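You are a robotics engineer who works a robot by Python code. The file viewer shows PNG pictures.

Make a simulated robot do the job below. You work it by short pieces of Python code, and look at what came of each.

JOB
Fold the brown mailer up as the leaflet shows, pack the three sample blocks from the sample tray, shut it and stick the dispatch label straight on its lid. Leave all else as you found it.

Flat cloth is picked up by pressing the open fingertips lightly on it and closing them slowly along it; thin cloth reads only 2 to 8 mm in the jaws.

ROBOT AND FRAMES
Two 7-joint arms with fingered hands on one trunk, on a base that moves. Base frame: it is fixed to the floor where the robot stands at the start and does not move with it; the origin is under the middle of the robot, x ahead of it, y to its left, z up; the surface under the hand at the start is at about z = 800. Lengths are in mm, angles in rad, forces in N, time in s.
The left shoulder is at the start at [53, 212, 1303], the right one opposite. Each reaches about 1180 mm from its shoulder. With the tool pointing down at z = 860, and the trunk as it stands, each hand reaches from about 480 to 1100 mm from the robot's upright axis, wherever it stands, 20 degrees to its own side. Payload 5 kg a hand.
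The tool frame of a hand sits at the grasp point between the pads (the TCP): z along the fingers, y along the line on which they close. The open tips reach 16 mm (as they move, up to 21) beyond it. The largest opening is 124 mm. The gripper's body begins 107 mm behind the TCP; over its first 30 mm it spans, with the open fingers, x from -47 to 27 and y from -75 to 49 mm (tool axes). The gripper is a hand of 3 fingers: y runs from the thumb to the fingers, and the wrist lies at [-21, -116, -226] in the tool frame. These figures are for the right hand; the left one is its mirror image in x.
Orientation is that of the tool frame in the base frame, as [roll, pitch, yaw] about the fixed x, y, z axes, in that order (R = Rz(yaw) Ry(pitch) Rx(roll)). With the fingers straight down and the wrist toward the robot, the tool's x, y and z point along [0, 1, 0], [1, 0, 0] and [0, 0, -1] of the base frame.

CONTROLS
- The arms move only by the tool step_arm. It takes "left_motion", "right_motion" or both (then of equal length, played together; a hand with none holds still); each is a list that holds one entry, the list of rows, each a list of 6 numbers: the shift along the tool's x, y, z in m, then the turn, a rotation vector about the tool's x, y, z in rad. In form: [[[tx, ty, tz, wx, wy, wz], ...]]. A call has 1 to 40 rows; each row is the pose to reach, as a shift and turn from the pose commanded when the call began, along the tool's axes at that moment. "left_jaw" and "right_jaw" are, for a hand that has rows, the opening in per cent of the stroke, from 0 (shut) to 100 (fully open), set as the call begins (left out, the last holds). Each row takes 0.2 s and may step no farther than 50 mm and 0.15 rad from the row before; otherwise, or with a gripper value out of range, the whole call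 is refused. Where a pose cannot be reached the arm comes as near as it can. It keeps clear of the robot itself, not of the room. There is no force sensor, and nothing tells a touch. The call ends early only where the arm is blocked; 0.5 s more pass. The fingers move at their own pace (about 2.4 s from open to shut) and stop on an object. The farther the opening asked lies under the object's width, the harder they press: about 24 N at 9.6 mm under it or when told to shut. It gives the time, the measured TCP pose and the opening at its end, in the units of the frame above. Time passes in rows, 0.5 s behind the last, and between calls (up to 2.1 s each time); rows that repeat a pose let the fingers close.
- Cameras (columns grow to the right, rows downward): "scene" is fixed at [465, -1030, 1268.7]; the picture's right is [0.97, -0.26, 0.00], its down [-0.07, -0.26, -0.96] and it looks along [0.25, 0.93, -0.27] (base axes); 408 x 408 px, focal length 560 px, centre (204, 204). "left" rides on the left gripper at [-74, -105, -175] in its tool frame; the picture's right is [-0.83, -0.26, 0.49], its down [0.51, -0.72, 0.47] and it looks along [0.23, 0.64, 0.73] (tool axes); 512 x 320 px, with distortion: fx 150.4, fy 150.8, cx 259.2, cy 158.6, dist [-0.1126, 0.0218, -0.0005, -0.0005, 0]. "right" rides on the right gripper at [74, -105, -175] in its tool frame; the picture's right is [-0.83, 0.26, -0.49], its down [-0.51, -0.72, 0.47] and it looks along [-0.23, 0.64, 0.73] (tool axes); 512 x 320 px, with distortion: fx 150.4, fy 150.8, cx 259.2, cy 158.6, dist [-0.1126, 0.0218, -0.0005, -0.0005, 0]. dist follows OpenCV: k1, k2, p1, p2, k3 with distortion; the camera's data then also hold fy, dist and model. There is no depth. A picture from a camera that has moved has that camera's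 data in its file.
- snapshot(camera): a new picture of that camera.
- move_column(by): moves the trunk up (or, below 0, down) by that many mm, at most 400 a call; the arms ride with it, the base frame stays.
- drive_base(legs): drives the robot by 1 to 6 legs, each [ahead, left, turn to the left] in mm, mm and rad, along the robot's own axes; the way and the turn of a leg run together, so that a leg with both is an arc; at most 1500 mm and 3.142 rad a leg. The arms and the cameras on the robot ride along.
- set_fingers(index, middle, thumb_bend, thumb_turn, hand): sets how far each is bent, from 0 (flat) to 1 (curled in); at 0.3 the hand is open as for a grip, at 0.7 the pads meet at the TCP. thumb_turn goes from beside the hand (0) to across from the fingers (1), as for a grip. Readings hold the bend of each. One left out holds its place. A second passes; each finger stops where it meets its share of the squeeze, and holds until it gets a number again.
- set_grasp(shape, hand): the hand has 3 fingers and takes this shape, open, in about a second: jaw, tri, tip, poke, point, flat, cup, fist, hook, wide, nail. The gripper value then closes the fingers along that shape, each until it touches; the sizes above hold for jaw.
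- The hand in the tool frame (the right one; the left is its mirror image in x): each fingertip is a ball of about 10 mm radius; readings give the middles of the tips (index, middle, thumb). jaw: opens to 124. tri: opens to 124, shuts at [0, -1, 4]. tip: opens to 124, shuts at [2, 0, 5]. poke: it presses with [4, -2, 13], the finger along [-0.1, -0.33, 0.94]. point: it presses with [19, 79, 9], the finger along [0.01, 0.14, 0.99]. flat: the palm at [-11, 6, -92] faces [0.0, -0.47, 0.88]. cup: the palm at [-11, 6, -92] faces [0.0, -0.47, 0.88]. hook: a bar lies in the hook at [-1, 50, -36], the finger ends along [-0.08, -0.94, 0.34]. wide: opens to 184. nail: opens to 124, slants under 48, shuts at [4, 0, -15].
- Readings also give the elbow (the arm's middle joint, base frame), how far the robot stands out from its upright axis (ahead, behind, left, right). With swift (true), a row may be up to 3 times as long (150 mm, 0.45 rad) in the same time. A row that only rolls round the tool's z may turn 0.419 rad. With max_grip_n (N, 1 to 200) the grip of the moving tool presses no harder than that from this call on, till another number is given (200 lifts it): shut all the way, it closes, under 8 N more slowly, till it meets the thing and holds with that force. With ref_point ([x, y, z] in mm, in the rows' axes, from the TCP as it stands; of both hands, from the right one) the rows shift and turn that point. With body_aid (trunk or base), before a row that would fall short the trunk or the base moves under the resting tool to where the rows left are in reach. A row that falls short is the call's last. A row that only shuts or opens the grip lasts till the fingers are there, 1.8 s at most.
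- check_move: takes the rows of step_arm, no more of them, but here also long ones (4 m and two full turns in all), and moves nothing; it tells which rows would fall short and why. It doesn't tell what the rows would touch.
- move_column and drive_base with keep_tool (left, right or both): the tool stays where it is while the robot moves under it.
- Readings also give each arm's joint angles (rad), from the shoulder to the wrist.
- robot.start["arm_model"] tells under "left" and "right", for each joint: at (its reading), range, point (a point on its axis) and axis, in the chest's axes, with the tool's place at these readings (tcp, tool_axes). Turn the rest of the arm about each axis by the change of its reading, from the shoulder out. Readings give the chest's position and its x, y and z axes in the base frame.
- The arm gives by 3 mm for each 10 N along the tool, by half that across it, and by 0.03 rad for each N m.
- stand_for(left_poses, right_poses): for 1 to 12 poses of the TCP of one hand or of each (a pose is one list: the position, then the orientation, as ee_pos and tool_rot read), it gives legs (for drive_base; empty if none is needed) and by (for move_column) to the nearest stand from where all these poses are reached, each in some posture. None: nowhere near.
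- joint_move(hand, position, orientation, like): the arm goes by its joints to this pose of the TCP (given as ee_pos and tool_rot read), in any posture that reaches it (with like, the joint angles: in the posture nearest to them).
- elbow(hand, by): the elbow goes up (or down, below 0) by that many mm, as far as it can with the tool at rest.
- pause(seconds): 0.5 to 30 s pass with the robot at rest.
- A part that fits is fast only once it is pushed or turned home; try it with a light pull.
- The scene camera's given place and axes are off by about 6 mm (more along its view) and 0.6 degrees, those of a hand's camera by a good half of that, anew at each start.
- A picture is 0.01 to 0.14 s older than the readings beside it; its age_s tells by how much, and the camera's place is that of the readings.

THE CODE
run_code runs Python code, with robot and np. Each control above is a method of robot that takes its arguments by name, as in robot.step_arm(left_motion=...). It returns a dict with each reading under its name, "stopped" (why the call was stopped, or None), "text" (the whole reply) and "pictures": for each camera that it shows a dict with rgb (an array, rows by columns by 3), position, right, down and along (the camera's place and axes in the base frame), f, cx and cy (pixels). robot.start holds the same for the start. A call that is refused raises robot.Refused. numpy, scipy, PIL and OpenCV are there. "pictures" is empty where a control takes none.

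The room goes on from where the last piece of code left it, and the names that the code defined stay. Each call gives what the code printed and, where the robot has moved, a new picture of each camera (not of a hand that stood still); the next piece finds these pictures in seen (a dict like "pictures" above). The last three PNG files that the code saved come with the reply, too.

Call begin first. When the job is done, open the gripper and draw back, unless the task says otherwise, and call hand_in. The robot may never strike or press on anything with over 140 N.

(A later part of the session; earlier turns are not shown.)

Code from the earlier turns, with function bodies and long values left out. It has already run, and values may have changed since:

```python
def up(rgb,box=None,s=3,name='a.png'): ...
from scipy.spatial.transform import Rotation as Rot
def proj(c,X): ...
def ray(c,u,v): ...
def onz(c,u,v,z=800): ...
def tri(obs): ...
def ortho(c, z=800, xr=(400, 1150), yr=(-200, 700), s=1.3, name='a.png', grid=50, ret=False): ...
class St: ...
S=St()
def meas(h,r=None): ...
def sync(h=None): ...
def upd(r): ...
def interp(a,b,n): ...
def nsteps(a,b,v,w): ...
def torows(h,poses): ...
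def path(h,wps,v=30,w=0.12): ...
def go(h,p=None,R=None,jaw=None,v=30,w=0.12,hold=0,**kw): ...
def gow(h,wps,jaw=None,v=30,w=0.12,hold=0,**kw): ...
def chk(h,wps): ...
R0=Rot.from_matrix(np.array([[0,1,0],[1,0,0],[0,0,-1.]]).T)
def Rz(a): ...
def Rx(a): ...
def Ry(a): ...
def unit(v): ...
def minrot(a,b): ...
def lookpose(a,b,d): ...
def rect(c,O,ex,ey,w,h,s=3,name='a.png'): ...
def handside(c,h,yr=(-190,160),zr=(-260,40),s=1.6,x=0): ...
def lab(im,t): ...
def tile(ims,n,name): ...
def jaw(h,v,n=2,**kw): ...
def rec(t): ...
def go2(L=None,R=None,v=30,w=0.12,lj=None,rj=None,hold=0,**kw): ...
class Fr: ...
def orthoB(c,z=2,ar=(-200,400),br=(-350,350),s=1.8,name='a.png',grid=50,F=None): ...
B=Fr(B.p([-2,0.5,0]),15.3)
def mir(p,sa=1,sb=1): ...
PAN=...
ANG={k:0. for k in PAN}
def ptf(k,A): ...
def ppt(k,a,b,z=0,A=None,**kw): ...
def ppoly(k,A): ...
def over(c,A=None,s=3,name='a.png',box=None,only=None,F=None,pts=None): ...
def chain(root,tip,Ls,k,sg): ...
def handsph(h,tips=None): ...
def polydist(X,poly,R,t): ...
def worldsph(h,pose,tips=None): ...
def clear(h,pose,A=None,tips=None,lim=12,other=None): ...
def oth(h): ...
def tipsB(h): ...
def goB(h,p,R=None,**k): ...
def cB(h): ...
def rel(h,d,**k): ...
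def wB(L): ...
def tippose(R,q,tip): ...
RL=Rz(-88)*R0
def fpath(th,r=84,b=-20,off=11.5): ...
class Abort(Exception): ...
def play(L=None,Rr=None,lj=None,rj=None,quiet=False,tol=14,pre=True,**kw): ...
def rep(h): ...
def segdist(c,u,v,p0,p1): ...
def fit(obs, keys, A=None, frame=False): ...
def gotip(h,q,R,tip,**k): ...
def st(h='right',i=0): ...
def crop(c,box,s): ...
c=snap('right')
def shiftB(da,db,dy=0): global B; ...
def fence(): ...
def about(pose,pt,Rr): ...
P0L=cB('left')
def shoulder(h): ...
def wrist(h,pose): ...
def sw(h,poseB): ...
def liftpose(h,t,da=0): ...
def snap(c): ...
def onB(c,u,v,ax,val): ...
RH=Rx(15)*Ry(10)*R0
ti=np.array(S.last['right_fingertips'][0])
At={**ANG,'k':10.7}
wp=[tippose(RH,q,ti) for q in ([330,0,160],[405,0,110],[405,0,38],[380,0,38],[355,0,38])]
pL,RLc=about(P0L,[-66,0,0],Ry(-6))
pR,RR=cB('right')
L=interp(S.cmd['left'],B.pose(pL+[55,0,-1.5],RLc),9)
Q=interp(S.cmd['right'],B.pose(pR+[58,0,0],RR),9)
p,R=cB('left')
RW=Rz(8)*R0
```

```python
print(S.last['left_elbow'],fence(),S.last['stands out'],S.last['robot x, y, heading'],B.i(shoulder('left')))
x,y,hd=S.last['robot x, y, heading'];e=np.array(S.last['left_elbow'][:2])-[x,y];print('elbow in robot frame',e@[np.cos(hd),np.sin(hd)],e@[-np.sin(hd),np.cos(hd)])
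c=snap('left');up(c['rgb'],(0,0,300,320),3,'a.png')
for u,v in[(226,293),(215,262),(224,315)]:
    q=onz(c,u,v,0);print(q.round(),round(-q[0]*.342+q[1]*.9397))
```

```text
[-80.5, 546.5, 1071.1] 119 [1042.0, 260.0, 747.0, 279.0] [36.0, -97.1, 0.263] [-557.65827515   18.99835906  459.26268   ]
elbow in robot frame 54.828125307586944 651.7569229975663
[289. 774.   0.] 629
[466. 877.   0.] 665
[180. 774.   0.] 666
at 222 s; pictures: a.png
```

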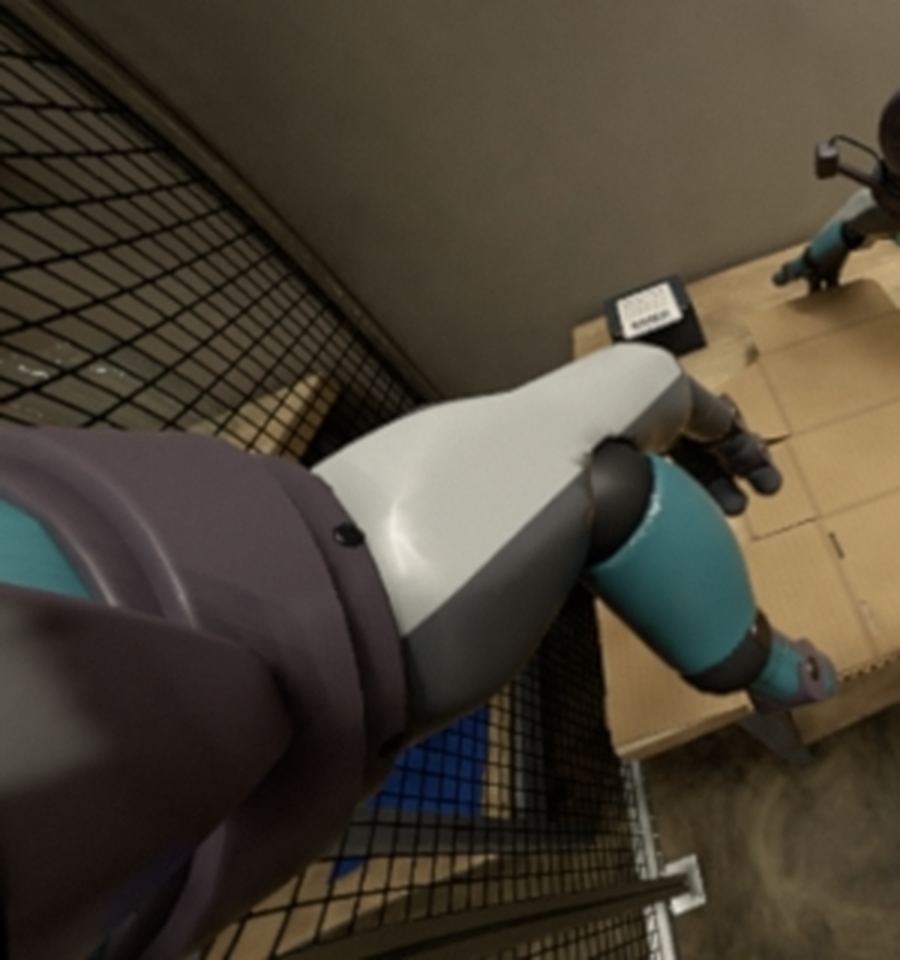

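```python
r=upd(robot.drive_base(legs=[[50,-70,0]],keep_tool='right'));print(r['stopped'],r['robot x, y, heading']);print(rep('right'));sync()
def vfence(p): return round(659.7-(-p[0]*.342+p[1]*.9397))
print('shoulder to fence',vfence(shoulder('left')),'elbow',fence())
gow('left',wB([([-10,180,160],Rx(-10)*R0)]),v=20);print('fence',fence())
gow('left',wB([([-5,250,90],RW)]),jaw=70,v=20);print('fence',fence(),S.last['left_fingertips'])
c=snap('left');orthoB(c,z=5,ar=(-120,220),br=(-130,350),s=2.2,name='a.png')
```

```text
None [101.4, -152.5, 0.26]
r: B=[312.6  -7.3  23.5] err=[-0.6  0.9  0.6] rerr=0.003 w=40.0 elbB=[ -59. -415.  308.] q=[1.68, -0.06, -1.43, 0.86, 0.96, -1.0, 1.06]
shoulder to fence 633 elbow 192
l: B=[-11.  178.4 158.8] err=[-1.  -1.6 -1.2] rerr=0.007 w=86.5 elbB=[-533.  399.  294.] q=[0.09, 1.19, 0.39, 2.18, 1.14, -1.13, 0.53]
fence 181
l: B=[ -5.9 250.1  88.8] err=[-0.9  0.1 -1.2] rerr=0.005 w=86.5 elbB=[-544.  392.  283.] q=[0.04, 1.17, 0.32, 2.12, 0.86, -1.12, 0.59]
fence 187 [[-7.8, 52.9, 4.1], [16.5, 52.1, 5.5], [0.0, -53.3, 3.7]]
at 228 s; pictures: scene, left, a.png
```

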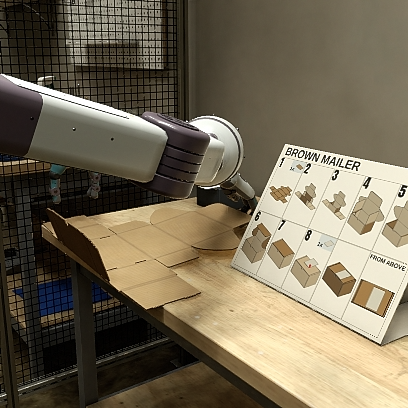

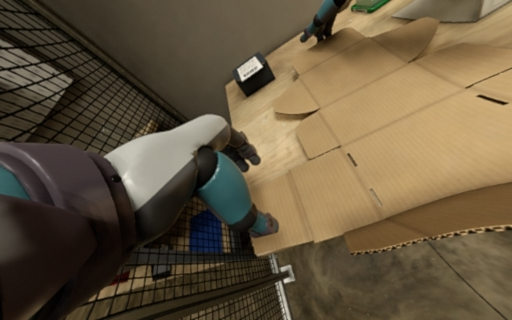

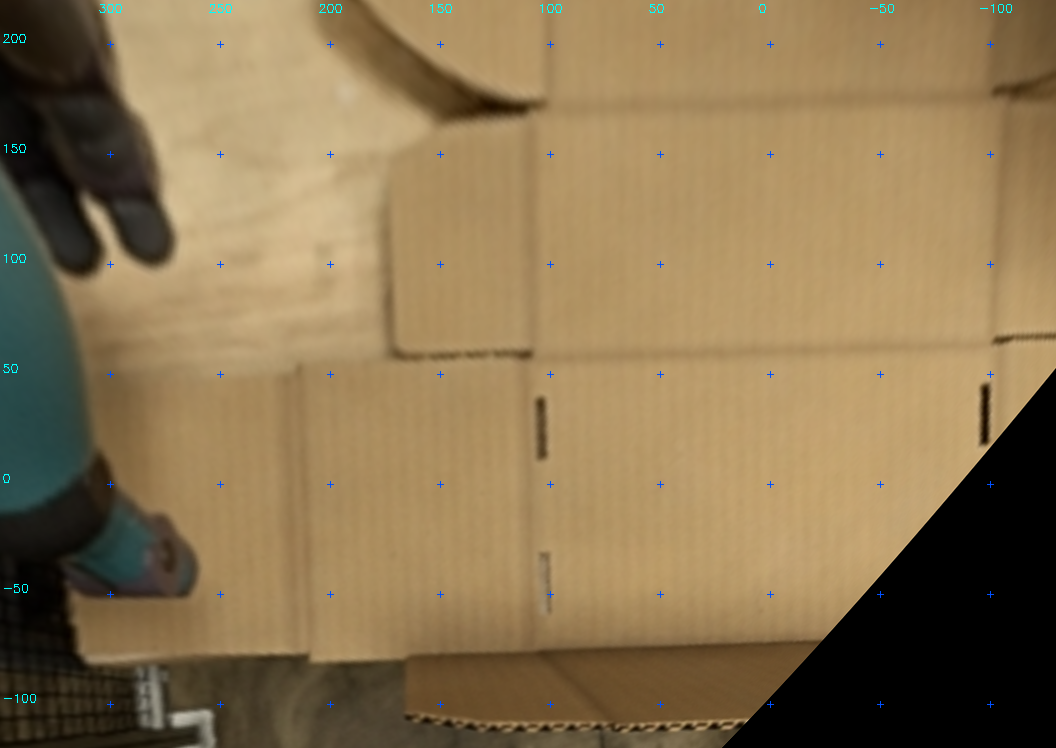

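```python
shiftB(-7,3,1.7)
RW=Rz(5)*R0
goB('left',[3,247,35],RW,jaw=62,v=15,hold=2);goB('left',[3,247,13.5],RW,v=4);print(tipsB('left').round(1))
print('right tips',tipsB('right').round(1))
def kpath(ph,r): t=np.radians(ph);return np.array([66+r*np.cos(t),-12,1+r*np.sin(t)])
for th in (30,60,90,110,128):
    A={**ANG,'k':th};print(th,clear('left',meas('left'),A,lim=40))
for ph in (10,20,40,60,80,100,120,130):
    w_=tippose(RH,kpath(ph,288),ti);print(ph,sw('right',w_),clear('right',B.pose(*w_),{**ANG,'k':ph+2.5},lim=30,other=oth('right')))
```

```text
l: B=[  2.5 246.3  33.6] err=[-0.5 -0.7 -1.4] rerr=0.006 w=76.8 elbB=[-537.  397.  260.] q=[0.04, 1.12, 0.25, 2.08, 0.79, -1.04, 0.57]
l: B=[  3.1 246.1  18.7] err=[ 0.1 -0.9  5.2] rerr=0.009 w=76.3 elbB=[-535.  393.  251.] q=[0.04, 1.1, 0.22, 2.06, 0.76, -1.02, 0.56]
[[ 51.5 243.4  13.9]
 [ 49.3 266.5  13.6]
 [-45.9 241.7  14.4]]
right tips [[362.3 -14.   39.4]
 [363.9 -36.8  25.1]
 [387.   26.4  79.7]]
30 {'sl': (23, 'thumb'), 'pl': (18, 'thumb'), 'il': (2, 'middle'), 'table': (4, 'middle')}
60 {'sl': (23, 'thumb'), 'pl': (18, 'thumb'), 'il': (2, 'middle'), 'table': (4, 'middle')}
90 {'sl': (23, 'thumb'), 'pl': (18, 'thumb'), 'il': (2, 'middle'), 'table': (4, 'middle')}
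110 {'dl': (27, 'palm'), 'sl': (23, 'thumb'), 'pl': (18, 'thumb'), 'il': (2, 'middle'), 'table': (4, 'middle')}
128 {'dl': (16, 'palm'), 'sl': (23, 'thumb'), 'pl': (18, 'thumb'), 'il': (2, 'middle'), 'table': (4, 'middle')}
10 854 {'t': (2, 'index'), 'table': (27, 'middle')}
20 833 {'t': (2, 'index')}
40 777 {'t': (2, 'index')}
60 708 {'t': (2, 'index')}
80 630 {'t': (2, 'index')}
100 552 {'t': (1, 'middle')}
120 483 {'lid': (30, 'middle'), 't': (-4, 'middle')}
130 457 {'lid': (26, 'middle'), 't': (-6, 'middle')}
at 231 s; pictures: scene, left
```

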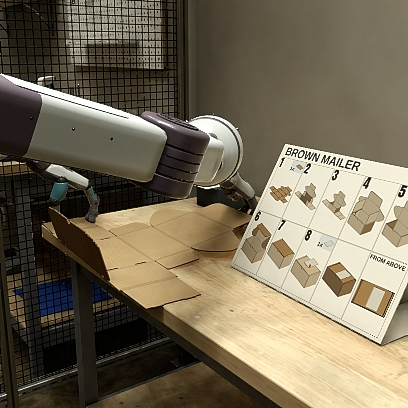

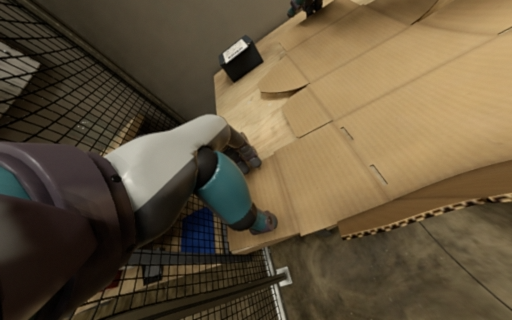

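```python
def kr(ph): return np.interp(ph,[7,15,30,50,70,90,140],[299,297,292,284,277,272,266])
gow('right',wB([tippose(RH,kpath(ph,kr(ph)),ti) for ph in np.arange(10,56,3)]),v=20)
print(rep('left'))
over(snap('scene'),{**ANG,'k':55},s=4,box=(10,100,270,330),name='a.png',only=['k','lid','t','kr','dr','base'])
snap('left');
```

```text
r: B=[182.5 -21.8 219.3] err=[-0.7 -1.6  2.1] rerr=0.006 w=40.0 elbB=[ -47. -521.  404.] q=[1.89, 0.15, -1.44, 1.5, 1.03, -1.32, 1.4]
l: B=[  3.  246.1  18.7] err=[-0.  -0.9  5.2] rerr=0.005 w=74.4 elbB=[-537.  396.  256.] q=[0.04, 1.11, 0.21, 2.06, 0.76, -1.01, 0.57]
at 234 s; pictures: scene, right, a.png
```

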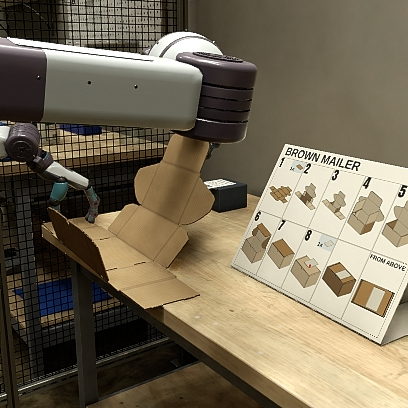

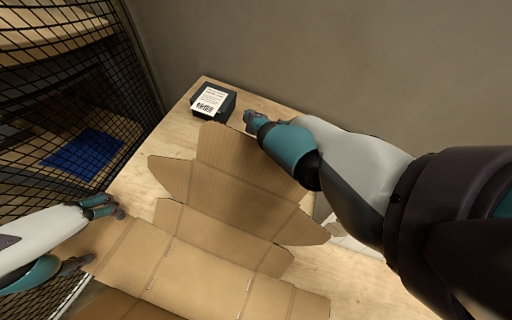

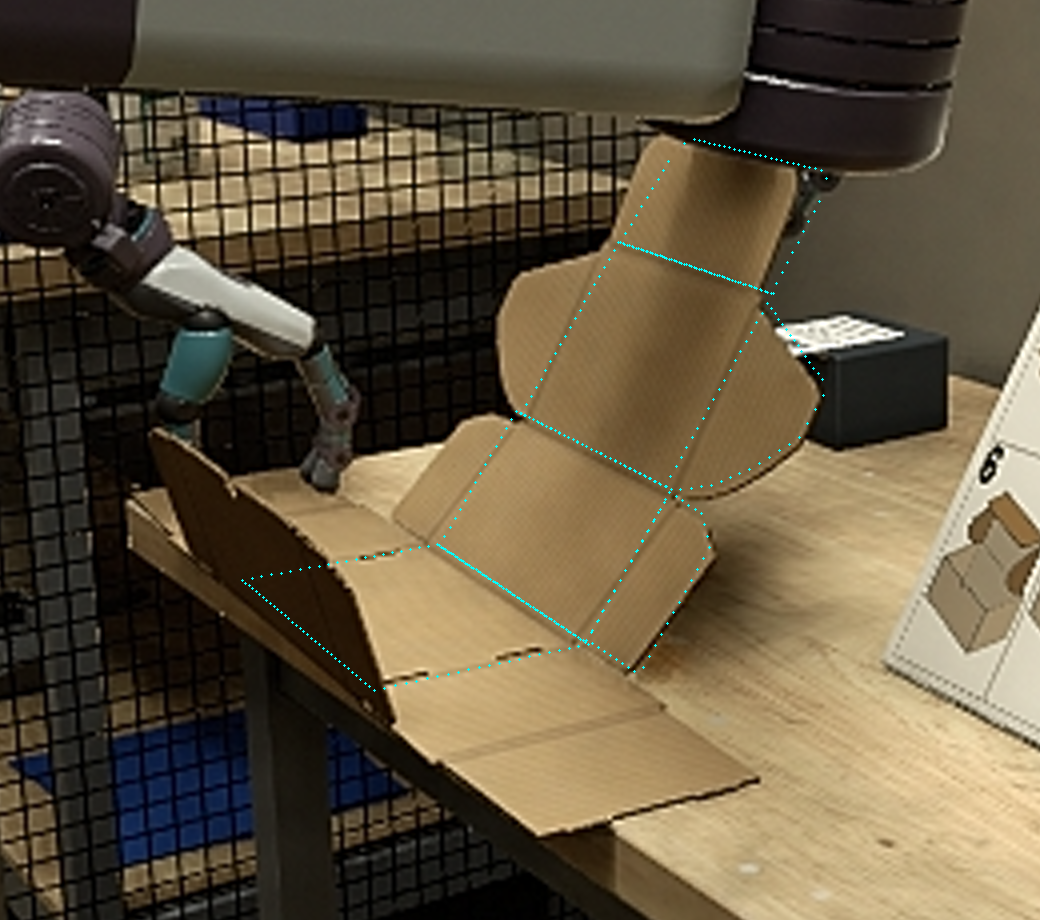

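```python
gow('right',wB([tippose(RH,kpath(ph,kr(ph)+4),ti) for ph in np.arange(58,126,3.5)]),v=20)
print(rep('left'))
over(snap('scene'),{**ANG,'k':120,'lid':12,'t':4},s=4,box=(0,100,240,330),name='a.png',only=['k','lid','t','kr','dr','base'])
over(snap('left'),{**ANG,'k':120,'lid':12,'t':4},s=3,box=(230,0,512,260),name='b.png',only=['k','lid','t','kl','dl','base'])
```

```text
r: B=[-134.2  -21.5  211.3] err=[-1.5 -1.3  1.3] rerr=0.004 w=39.9 elbB=[ -45. -513.  387.] q=[1.86, 0.14, -1.5, 2.22, 0.93, -1.68, 2.03]
l: B=[  3.  246.2  18.6] err=[ 0.  -0.8  5.1] rerr=0.004 w=74.3 elbB=[-537.  396.  256.] q=[0.04, 1.11, 0.22, 2.06, 0.77, -1.01, 0.57]
at 239 s; pictures: scene, right, a.png, b.png
```

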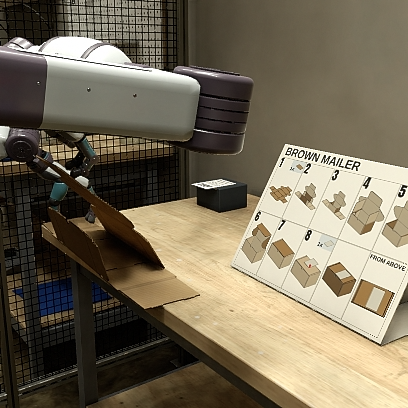

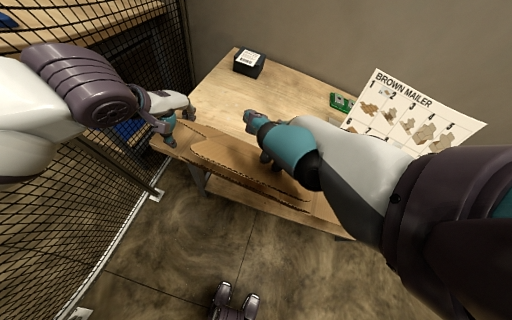

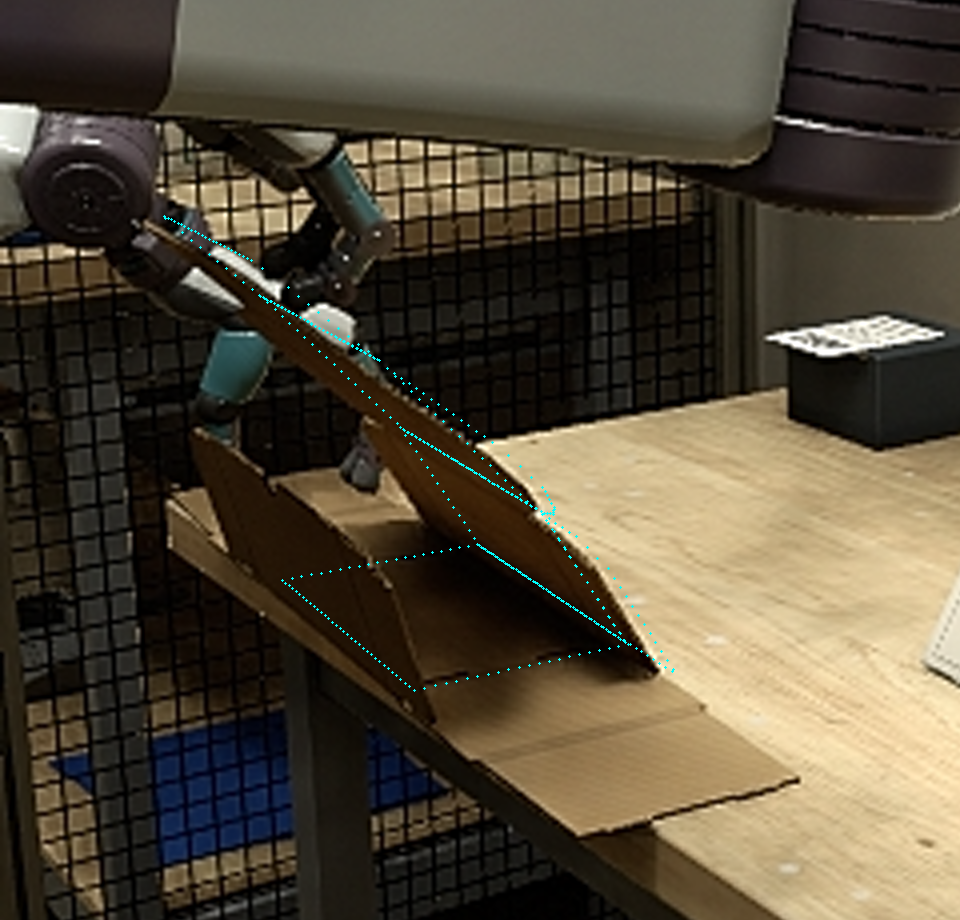

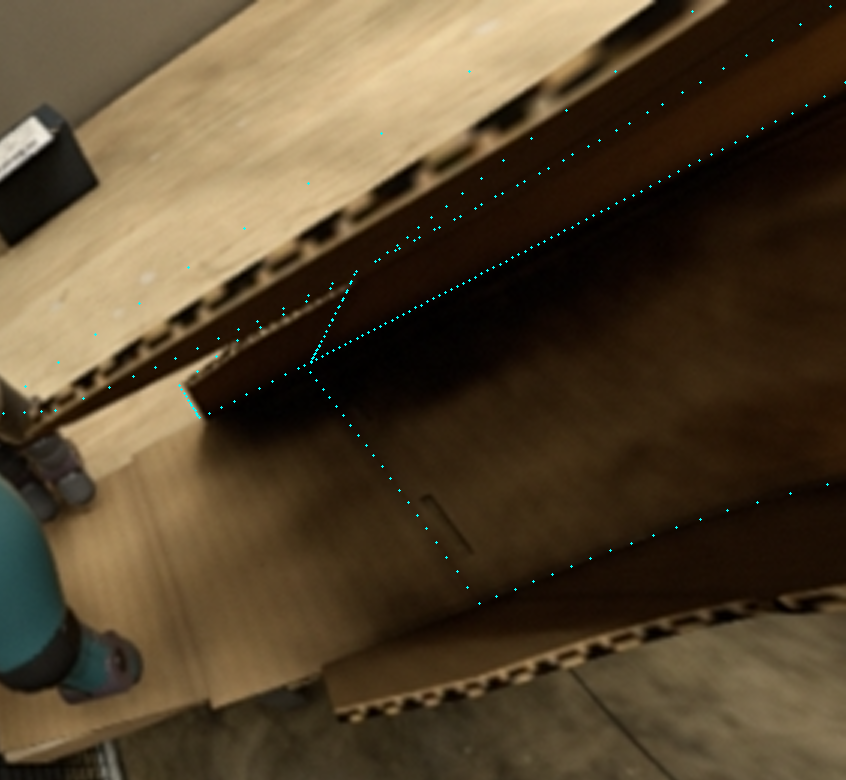

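```python
gow('right',wB([tippose(RH,kpath(ph,kr(ph)+4),ti) for ph in np.arange(121,64,-4)]),v=20,hold=5)
over(snap('scene'),{**ANG,'k':82,'lid':0,'t':0},s=4,box=(30,100,240,330),name='a.png',only=['k','lid','t','kr','dr','base'])
over(snap('left'),{**ANG,'k':82,'lid':0,'t':0},s=3,box=(230,0,512,260),name='b.png',only=['k','lid','t','kl','dl','base'])
```

```text
r: B=[140.1 -19.7 242.4] err=[-0.7  0.5  0.2] rerr=0.005 w=39.9 elbB=[ -46. -526.  412.] q=[1.91, 0.17, -1.42, 1.62, 1.04, -1.39, 1.47]
at 244 s; pictures: scene, right, a.png, b.png
```

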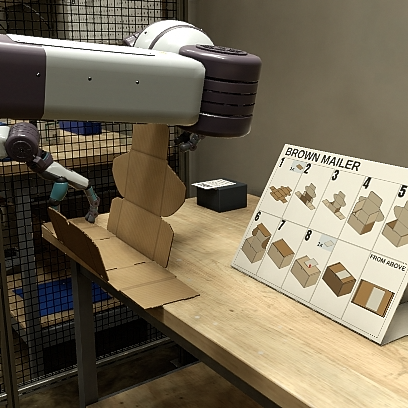

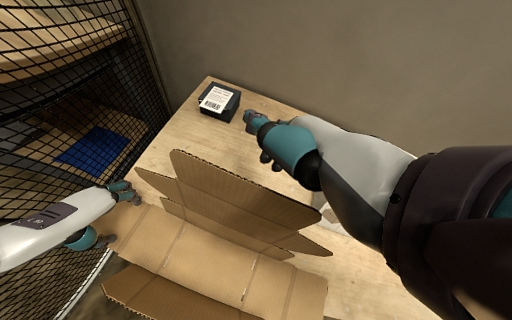

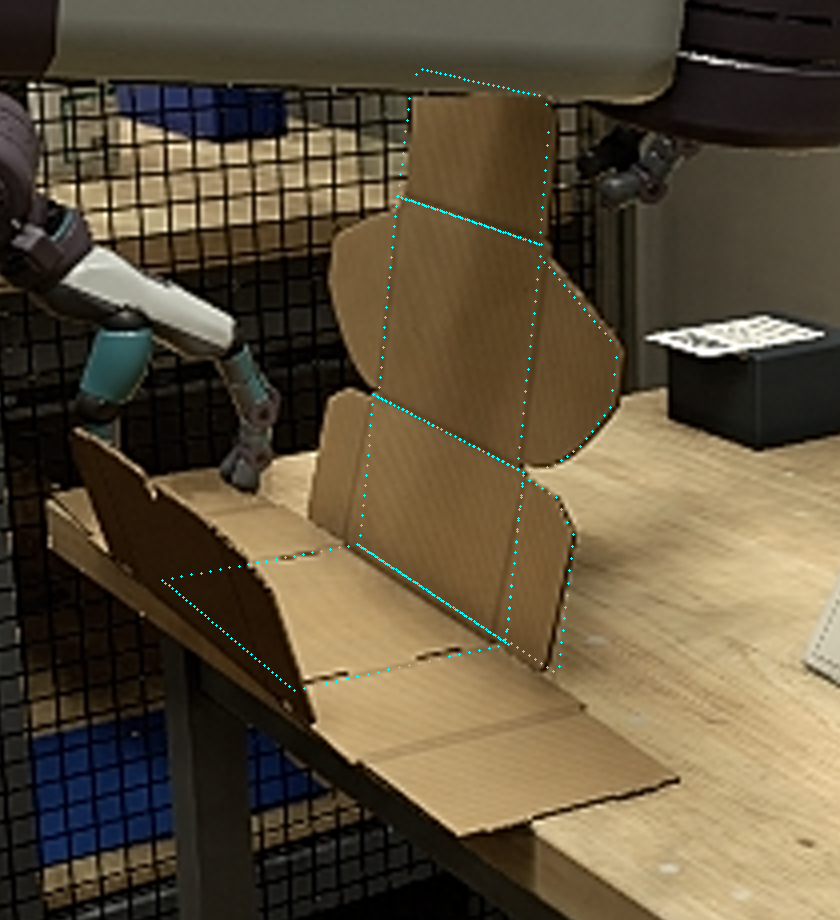

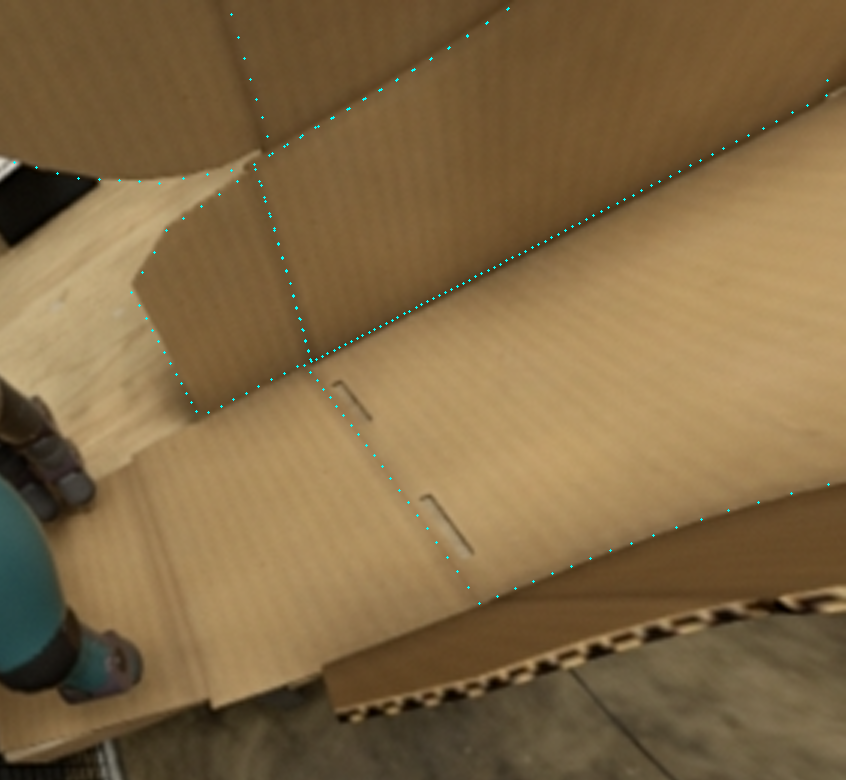

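```python
gow('right',wB([tippose(RH,kpath(ph,kr(ph)+4),ti) for ph in list(np.arange(69,130,4))+[132]]),v=20,hold=2)
gow('right',wB([tippose(RH,kpath(ph,kr(ph)+4),ti) for ph in np.arange(128,70,-4)]),v=20,hold=5)
over(snap('scene'),{**ANG,'k':88,'lid':0,'t':0},s=4,box=(30,100,240,330),name='a.png',only=['k','lid','t','kr','dr','base'])
over(snap('right'),{**ANG,'k':88,'lid':0,'t':0},s=4,box=(90,120,350,320),name='b.png')
```

```text
r: B=[-161.7  -20.3  188.7] err=[-1.7 -0.1  1.4] rerr=0.007 w=39.9 elbB=[ -47. -499.  370.] q=[1.83, 0.12, -1.55, 2.26, 0.88, -1.7, 2.09]
r: B=[104.8 -20.3 252.9] err=[-3.1 -0.2  0.2] rerr=0.005 w=40.1 elbB=[ -44. -531.  419.] q=[1.92, 0.19, -1.42, 1.71, 1.04, -1.43, 1.54]
at 252 s; pictures: scene, right, a.png, b.png
```

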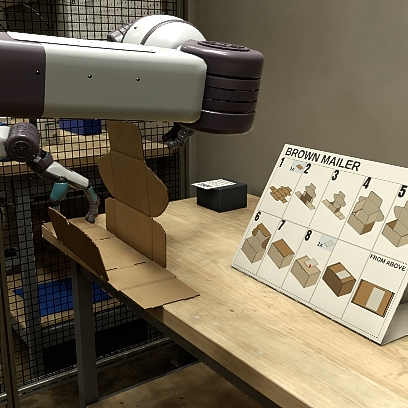

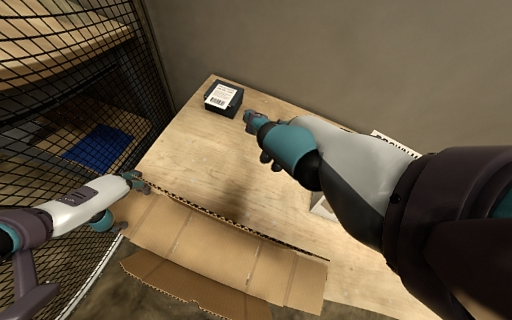

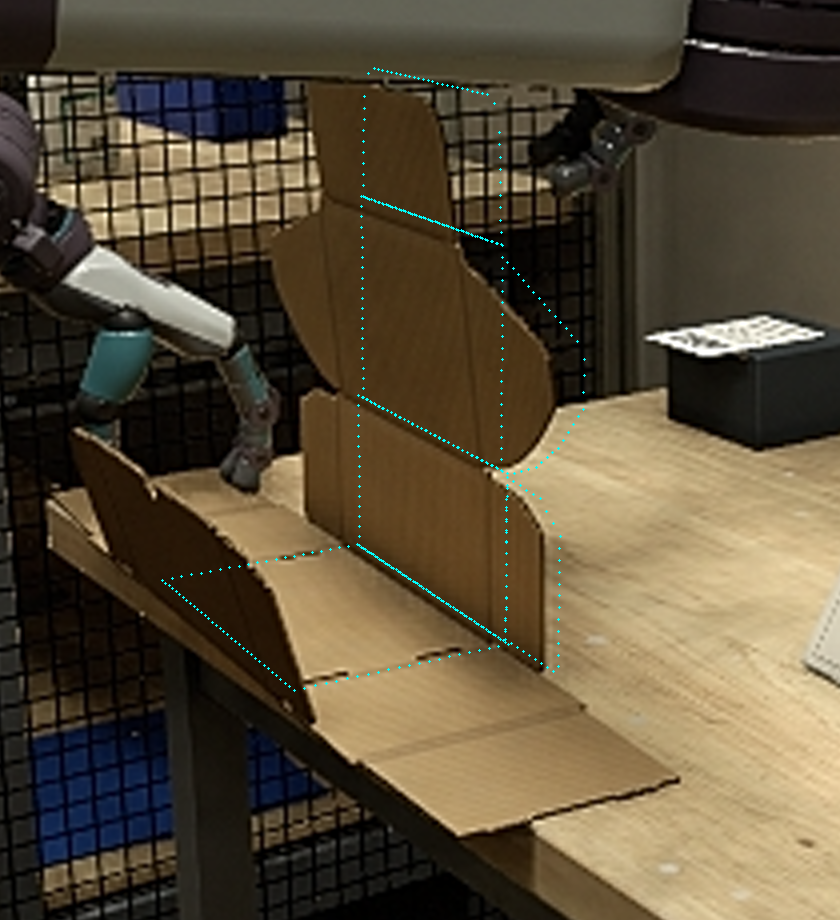

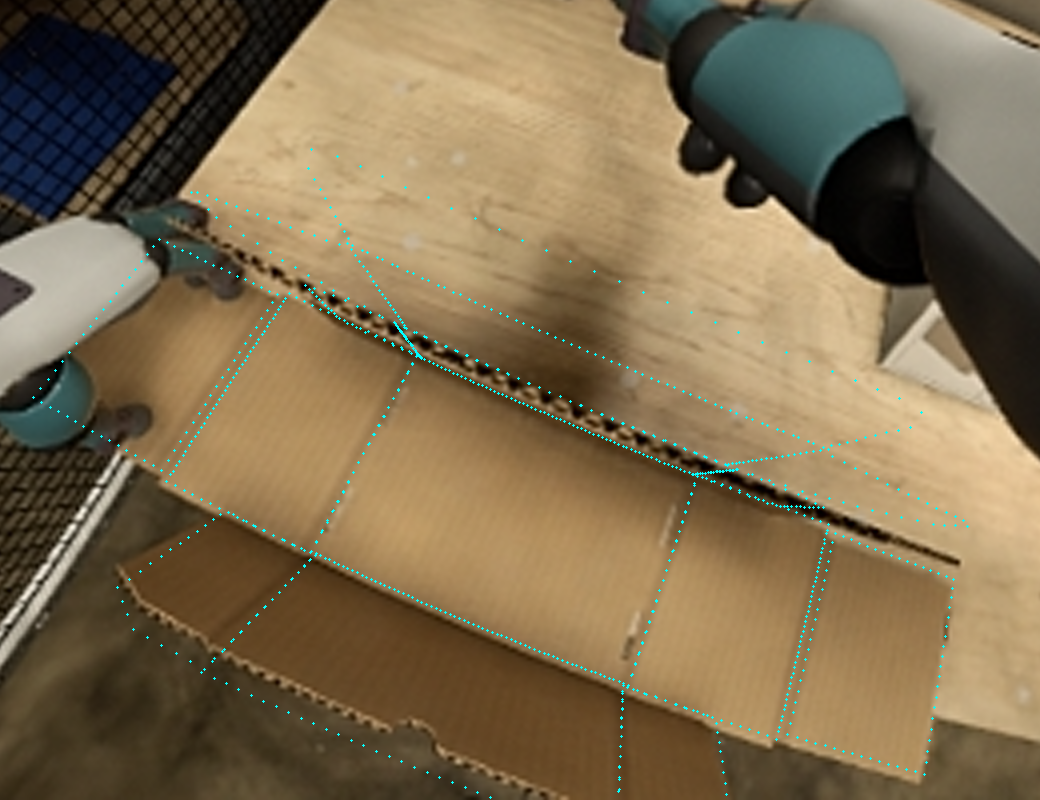

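```python
ANG.update(k=89,lid=7,t=1,f=68)
def touch_a(h,R,tip,b,z,A,keys,a0,a1):
    f=lambda a:min(polydist(B.i(worldsph(h,B.pose(*tippose(R,[a,b,z],tip)))[0]),PAN[k][3],*ptf(k,A)).__sub__(handsph(h)[:,3]+1).min() for k in keys)
    for a in np.linspace(a0,a1,int(abs(a1-a0))+1):
        if f(a)<=0: return a
a1=touch_a('right',RH,ti,-12,275,ANG,['t','lid'],-60,200);a2=touch_a('right',RH,ti,-12,255,{**ANG,'k':70,'lid':-3,'t':-2},['t','lid'],-60,250);print(a1,a2)
wp=[tippose(RH,q,ti) for q in ([140,-12,285],[140,-12,355],[a1-25,-12,355],[a1-25,-12,275])]
for w_ in path('right',wB(wp),40): 
    cl_=clear('right',w_,lim=20)
    if cl_: print(B.i(w_[0]).round(),cl_)
gow('right',wB(wp),v=25)
gow('right',wB([tippose(RH,q,ti) for q in ([a1,-12,275],[(a1+a2)/2,-12,270],[a2,-12,255])]),v=12,hold=2)
im1=over(snap('scene'),{**ANG,'k':70,'lid':-3,'t':-2},s=3,box=(30,100,240,330),name=None,only=['k','lid','t','kr','dr'])
gow('right',wB([tippose(RH,q,ti) for q in ([(a1+a2)/2,-12,270],[a1-20,-12,275])]),v=12,hold=3)
im2=over(snap('scene'),{**ANG,'k':87,'lid':3,'t':0},s=3,box=(30,100,240,330),name=None,only=['k','lid','t','kr','dr'])
tile([im1,im2],2,'a.png')
```

```text
-14.0 117.0
[-12. -20. 340.] {'t': (17, 'middle')}
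r: B=[-83.8 -20.3 260.1] err=[-0.1 -0.1  0.2] rerr=0.004 w=40.1 elbB=[ -43. -527.  428.] q=[1.93, 0.17, -1.44, 2.13, 1.03, -1.63, 1.93]
r: B=[ 72.2 -20.  240.6] err=[-0.   0.2  0.7] rerr=0.006 w=40.1 elbB=[ -49. -541.  414.] q=[1.92, 0.2, -1.45, 1.8, 1.03, -1.44, 1.62]
r: B=[-79.8 -21.5 261.1] err=[-1.  -1.3  1.2] rerr=0.006 w=40.1 elbB=[ -44. -527.  426.] q=[1.93, 0.17, -1.44, 2.12, 1.03, -1.63, 1.92]
at 263 s; pictures: scene, right, a.png
```

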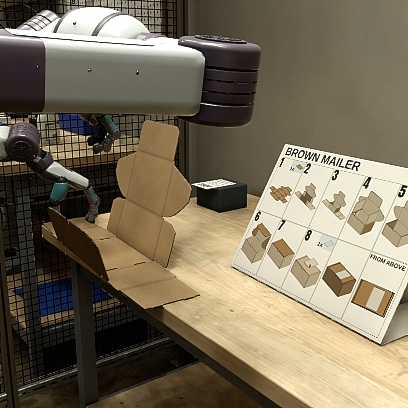

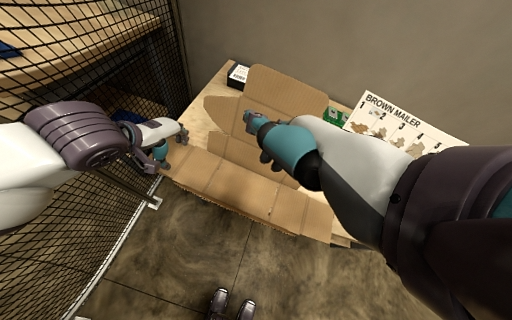

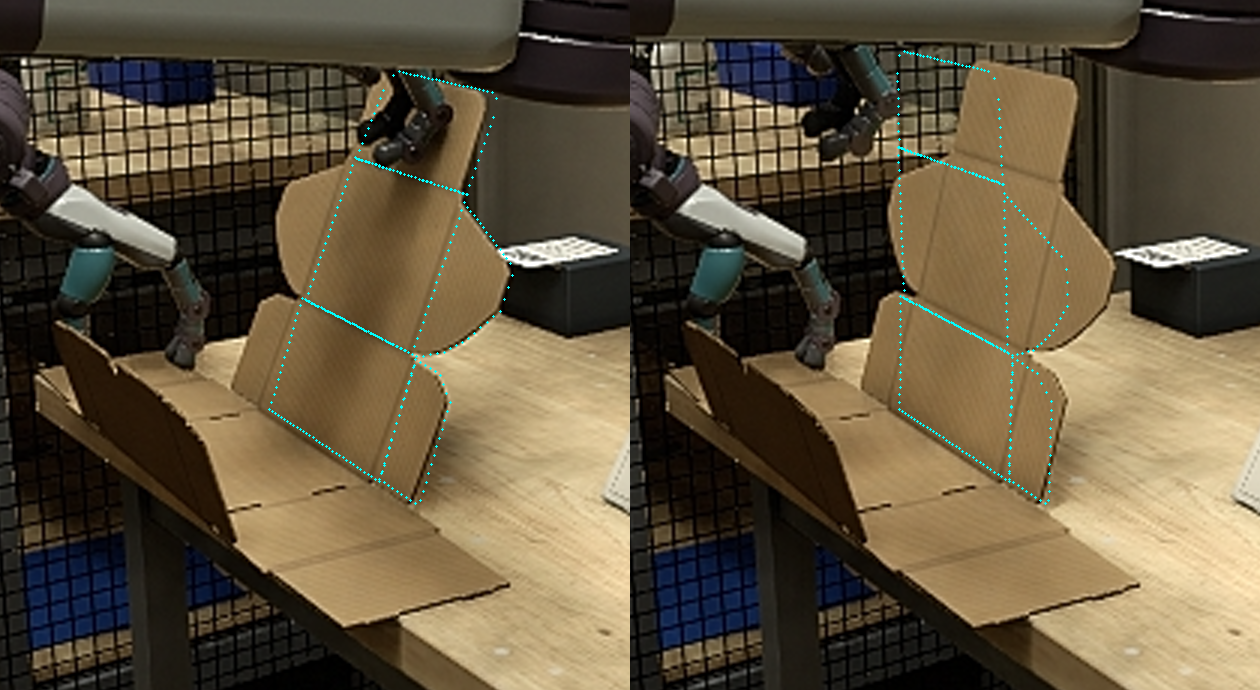

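```python
ANG.update(k=77,lid=0,t=0)
a1=touch_a('right',RH,ti,-12,268,ANG,['t','lid'],260,0);a2=touch_a('right',RH,ti,-12,275,{**ANG,'k':89,'lid':2},['t','lid'],260,0);print(a1,a2)
wp=[tippose(RH,q,ti) for q in ([-30,-12,355],[a1+28,-12,355],[a1+28,-12,268])]
for w_ in path('right',wB(wp),30): 
    cl_=clear('right',w_,lim=15)
    if cl_: print(B.i(w_[0]).round(),cl_)
gow('right',wB(wp),v=25)
gow('right',wB([tippose(RH,q,ti) for q in ([a1,-12,268],[a2,-12,275])]),v=8,hold=2)
im1=over(snap('scene'),{**ANG,'k':88,'lid':0,'t':0},s=3,box=(30,100,240,330),name=None,only=['k','lid','t','kr','dr'])
gow('right',wB([tippose(RH,q,ti) for q in ([a2+50,-12,272],)]),v=12,hold=3)
im2=over(snap('scene'),{**ANG,'k':86,'lid':0,'t':0},s=3,box=(30,100,240,330),name=None,only=['k','lid','t','kr','dr'])
tile([im1,im2],2,'a.png')
```

```text
144.0 75.0
[127. -20. 253.] {'t': (12, 'thumb')}
r: B=[124.6 -21.7 253.8] err=[-2.7 -1.5  0.9] rerr=0.006 w=40.1 elbB=[ -46. -530.  423.] q=[1.92, 0.18, -1.42, 1.66, 1.05, -1.4, 1.5]
r: B=[ 29.3 -21.9 261.1] err=[-1.  -1.7  1.2] rerr=0.006 w=40.1 elbB=[ -49. -540.  419.] q=[1.92, 0.2, -1.41, 1.9, 1.03, -1.52, 1.69]
r: B=[ 78.7 -20.9 258.8] err=[-1.5 -0.7  1.9] rerr=0.006 w=40.1 elbB=[ -44. -539.  420.] q=[1.92, 0.2, -1.41, 1.78, 1.04, -1.46, 1.59]
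at 271 s; pictures: scene, right, a.png
```

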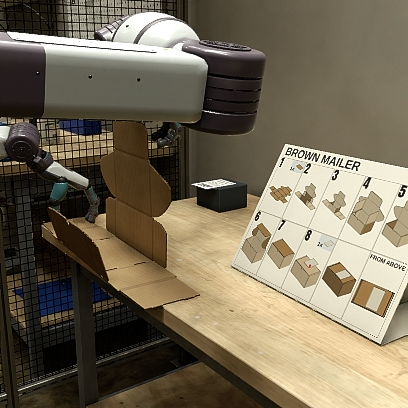

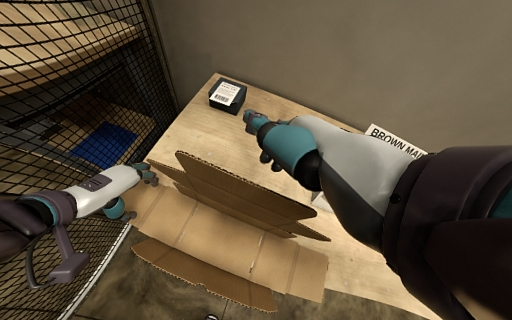

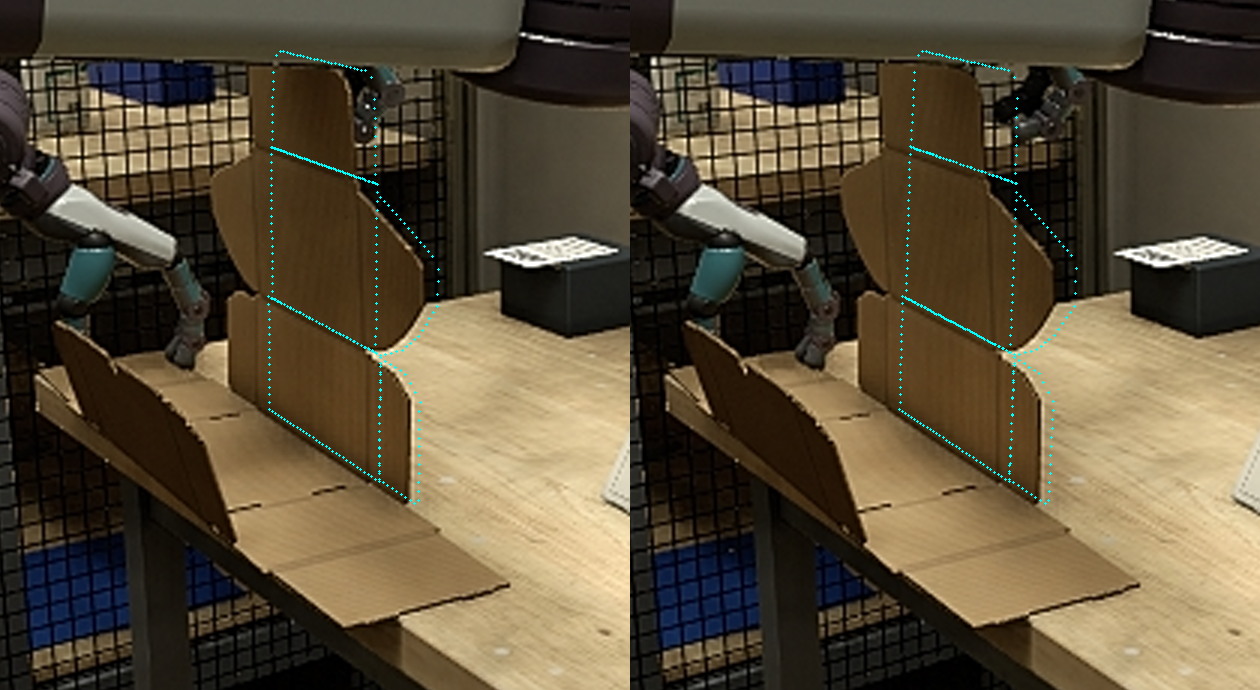

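```python
ANG.update(k=88.5,lid=2.5,t=0,f=68)
gow('right',wB([tippose(RH,q,ti) for q in ([125,-12,360],[-20,-30,360])]+[([-150,-40,280],R0)]),v=30)
upd(robot.set_grasp(shape='point',hand='right'));upd(robot.pause(seconds=1.5))
tp=np.array(S.last['right_fingertips'][0]);print(S.last['right_fingertips'])
RQ=Rz(20)*Ry(-12)*R0
ths=[60,70,80,90,100,110,120,126,130]
wp=[tippose(RQ,q,tp) for q in ([-140,40,170],[-140,55,75])]+[tippose(RQ,fpath(t,r=92-0.2*(t-30),b=55),tp) for t in ths]
for w_,t in zip(wp,[68,68]+[max(68,t) for t in ths]): print(w_[0].round(),sw('right',w_),clear('right',B.pose(*w_),{**ANG,'f':t},lim=25,other=oth('right')))
```

```text
r: B=[-151.3  -39.5  279. ] err=[-1.3  0.5 -1. ] rerr=0.008 w=40.1 elbB=[ -57. -443.  581.] q=[2.27, -0.0, -1.61, 2.22, 1.22, -1.76, 2.17]
[[19.1, 77.9, -0.1], [-14.9, -9.3, -70.6], [23.4, 36.1, -33.5]]
[-205.   -4.  154.] 434 {}
[-205.   11.   59.] 479 {'f': (17, 'index')}
[-184.   11.   53.] 489 {'f': (-3, 'index')}
[-171.   11.   60.] 492 {'f': (-10, 'index')}
[-157.   11.   63.] 496 {'f': (-11, 'index')}
[-143.   11.   65.] 502 {'f': (-8, 'index')}
[-129.   11.   64.] 509 {'f': (-4, 'index')}
[-116.   11.   60.] 517 {'f': (0, 'index')}
[-104.   11.   55.] 525 {'f': (0, 'index')}
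[-98.  11.  50.] 530 {'f': (0, 'index')}
[-94.  11.  47.] 534 {'f': (1, 'index')}
at 277 s; pictures: scene, right
```

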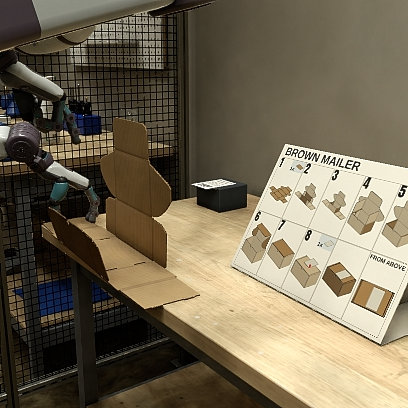

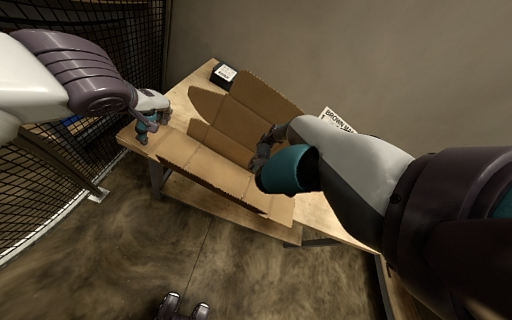

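```python
r=upd(robot.elbow(hand='right',by=-200));print(r['stopped'],B.i(r['right_elbow']).round());sync('right')
RQ=Rz(20)*Ry(-22)*R0
gow('right',wB([tippose(RQ,q,tp) for q in ([-125,40,170],[-140,55,75])]),v=25)
gow('right',wB([tippose(RQ,fpath(t,r=88-0.2*(t-60),b=55),tp) for t in [60,70,80,90,100,110,120,126,130]]),v=10,hold=3)
print(rep('left'))
im1=over(snap('left'),{**ANG,'f':130},s=2,box=(230,0,512,320),name=None,only=['f','fl','base','sl'])
gow('right',wB([tippose(RQ,fpath(t,r=88-0.2*(t-60),b=55),tp) for t in [120,105,90]]+[tippose(RQ,[-130,50,100],tp)]),v=10,hold=3)
im2=over(snap('left'),{**ANG,'f':90},s=2,box=(230,0,512,320),name=None,only=['f','fl','base','sl'])
tile([im1,im2],2,'a.png')
```

```text
None [ -40. -438.  466.]
r: B=[-201.8   11.6   45.3] err=[-0.5 -0.7 -0.4] rerr=0.003 w=119.0 elbB=[ -90. -413.  246.] q=[1.58, -0.07, -2.0, 2.2, 0.02, -1.9, 1.83]
r: B=[-90.8  11.1  35.8] err=[-2.3 -1.2 -0. ] rerr=0.006 w=0.2 elbB=[ -84. -479.  255.] q=[1.6, 0.07, -1.89, 2.07, 0.02, -1.64, 1.71]
l: B=[  3.4 245.5  18.7] err=[ 0.4 -1.5  5.2] rerr=0.013 w=77.7 elbB=[-536.  397.  257.] q=[0.04, 1.11, 0.21, 2.06, 0.75, -1.01, 0.58]
r: B=[-191.7    6.6   70.8] err=[-0.4 -0.7  0.1] rerr=0.003 w=118.8 elbB=[ -94. -429.  237.] q=[1.56, -0.03, -1.92, 2.23, 0.01, -1.91, 1.73]
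at 289 s; pictures: scene, right, a.png
```

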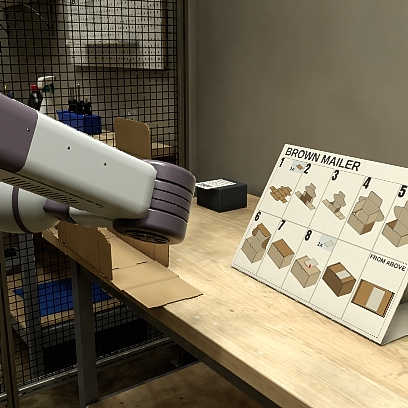

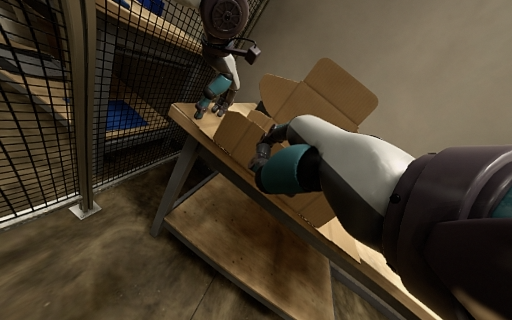

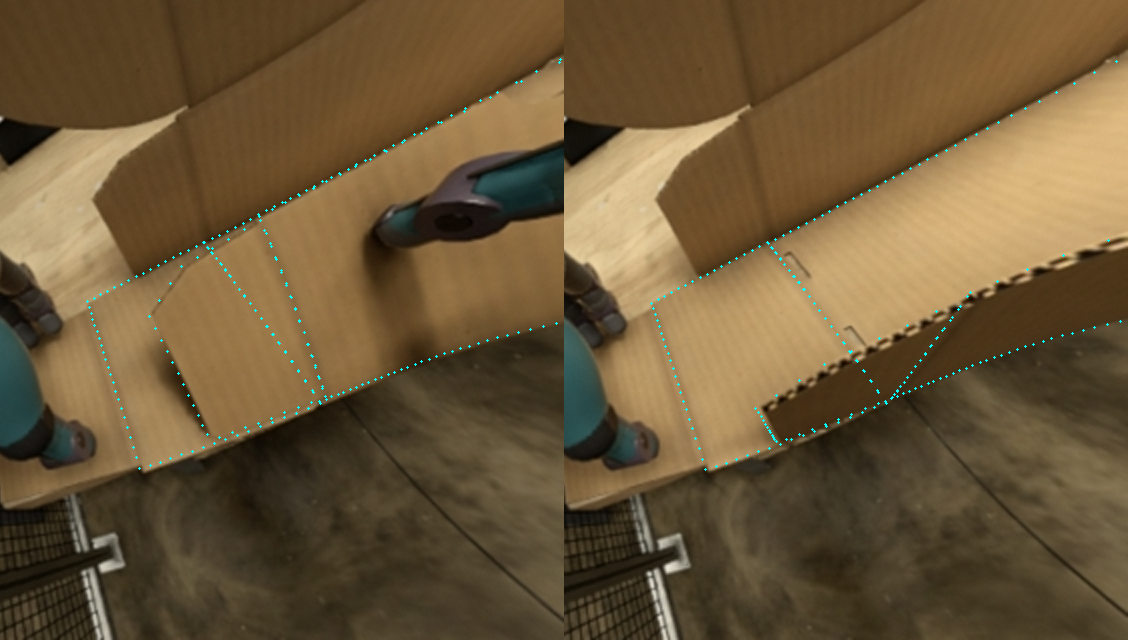

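```python
ANG['f']=90
def pchk(h,wp,A=None,lim=10,step=25,other=True,tips=None):
    bad=[]
    for w_ in path(h,wB(wp),step):
        c_=clear(h,w_,A,lim=lim,other=oth(h) if other else None,tips=tips)
        if c_: bad.append((B.i(w_[0]).round().tolist(),c_))
    for b_ in bad: print('  near',b_)
    return bad
DT=unit([0,0.777,0.629]);NT=np.array([0,-DT[2],DT[1]])
def flatR(d,n):
    d=unit(d);n=unit(np.array(n,float)-d*(d@np.array(n,float)))
    return Rot.from_matrix(np.c_[d,n,np.cross(d,n)]@np.c_[DT,NT,np.cross(DT,NT)].T)
RE=flatR([0.05,np.cos(np.radians(17)),-np.sin(np.radians(17))],[-1,0,0])
gow('right',wB([([-200,-60,150],Rz(30)*Ry(-10)*R0),([-150,-300,170],Rz(50)*R0)]),v=30)
upd(robot.set_grasp(shape='flat',hand='right'));upd(robot.pause(seconds=1.5))
tm=np.array(S.last['right_fingertips'][1]);print(S.last['right_fingertips'])
RL=Rz(-67)*R0
wp=[([3,247,60],RW),([-20,247,150],Rz(-20)*R0),([-15,200,160],RL),([0,25,160],RL),([0,25,35],RL)]
pchk('left',wp)
gow('left',wB(wp),v=25,jaw=68);print('fence',fence())
c=snap('left');orthoB(c,z=2,ar=(-100,100),br=(-330,130),s=2.2,name='a.png')
```

```text
Traceback (most recent call last):
  File "code53", line 15, in <module>
    gow('right',wB([([-200,-60,150],Rz(30)*Ry(-10)*R0),([-150,-300,170],Rz(50)*R0)]),v=30)
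    ~~~^^^^^^^^^^^^^^^^^^^^^^^^^^^^^^^^^^^^^^^^^^^^^^^^^^^^^^^^^^^^^^^^^^^^^^^^^^^^^^^^^^^
  File "code4", line 68, in gow
    return play(L=Q,lj=jaw,**kw) if h=='left' else play(Rr=Q,rj=jaw,**kw)
                                                   ~~~~^^^^^^^^^^^^^^^^^^
  File "code17", line 19, in play
    if 'every row is in reach' not in t: raise Abort('CHECK: '+t)
                                         ^^^^^^^^^^^^^^^^^^^^^^^^
Abort: CHECK: right hand would fall short: row 6, 7, 8, 9, 10, 11, 12, 13 (row 6: joint 4 at its end (1 is at the shoulder); short by 11.0 mm and 0.017 rad; the last pose is in reach with the trunk moved by 50.0 mm; with body_aid the robot looks for a place from which the rows are in reach)
right fingertips at the last pose, as now bent (base frame): [[539.0, 1.0, 970.0], [536.0, -90.0, 1041.0], [520.0, -34.0, 1003.0]]
at 289 s; pictures: scene
```

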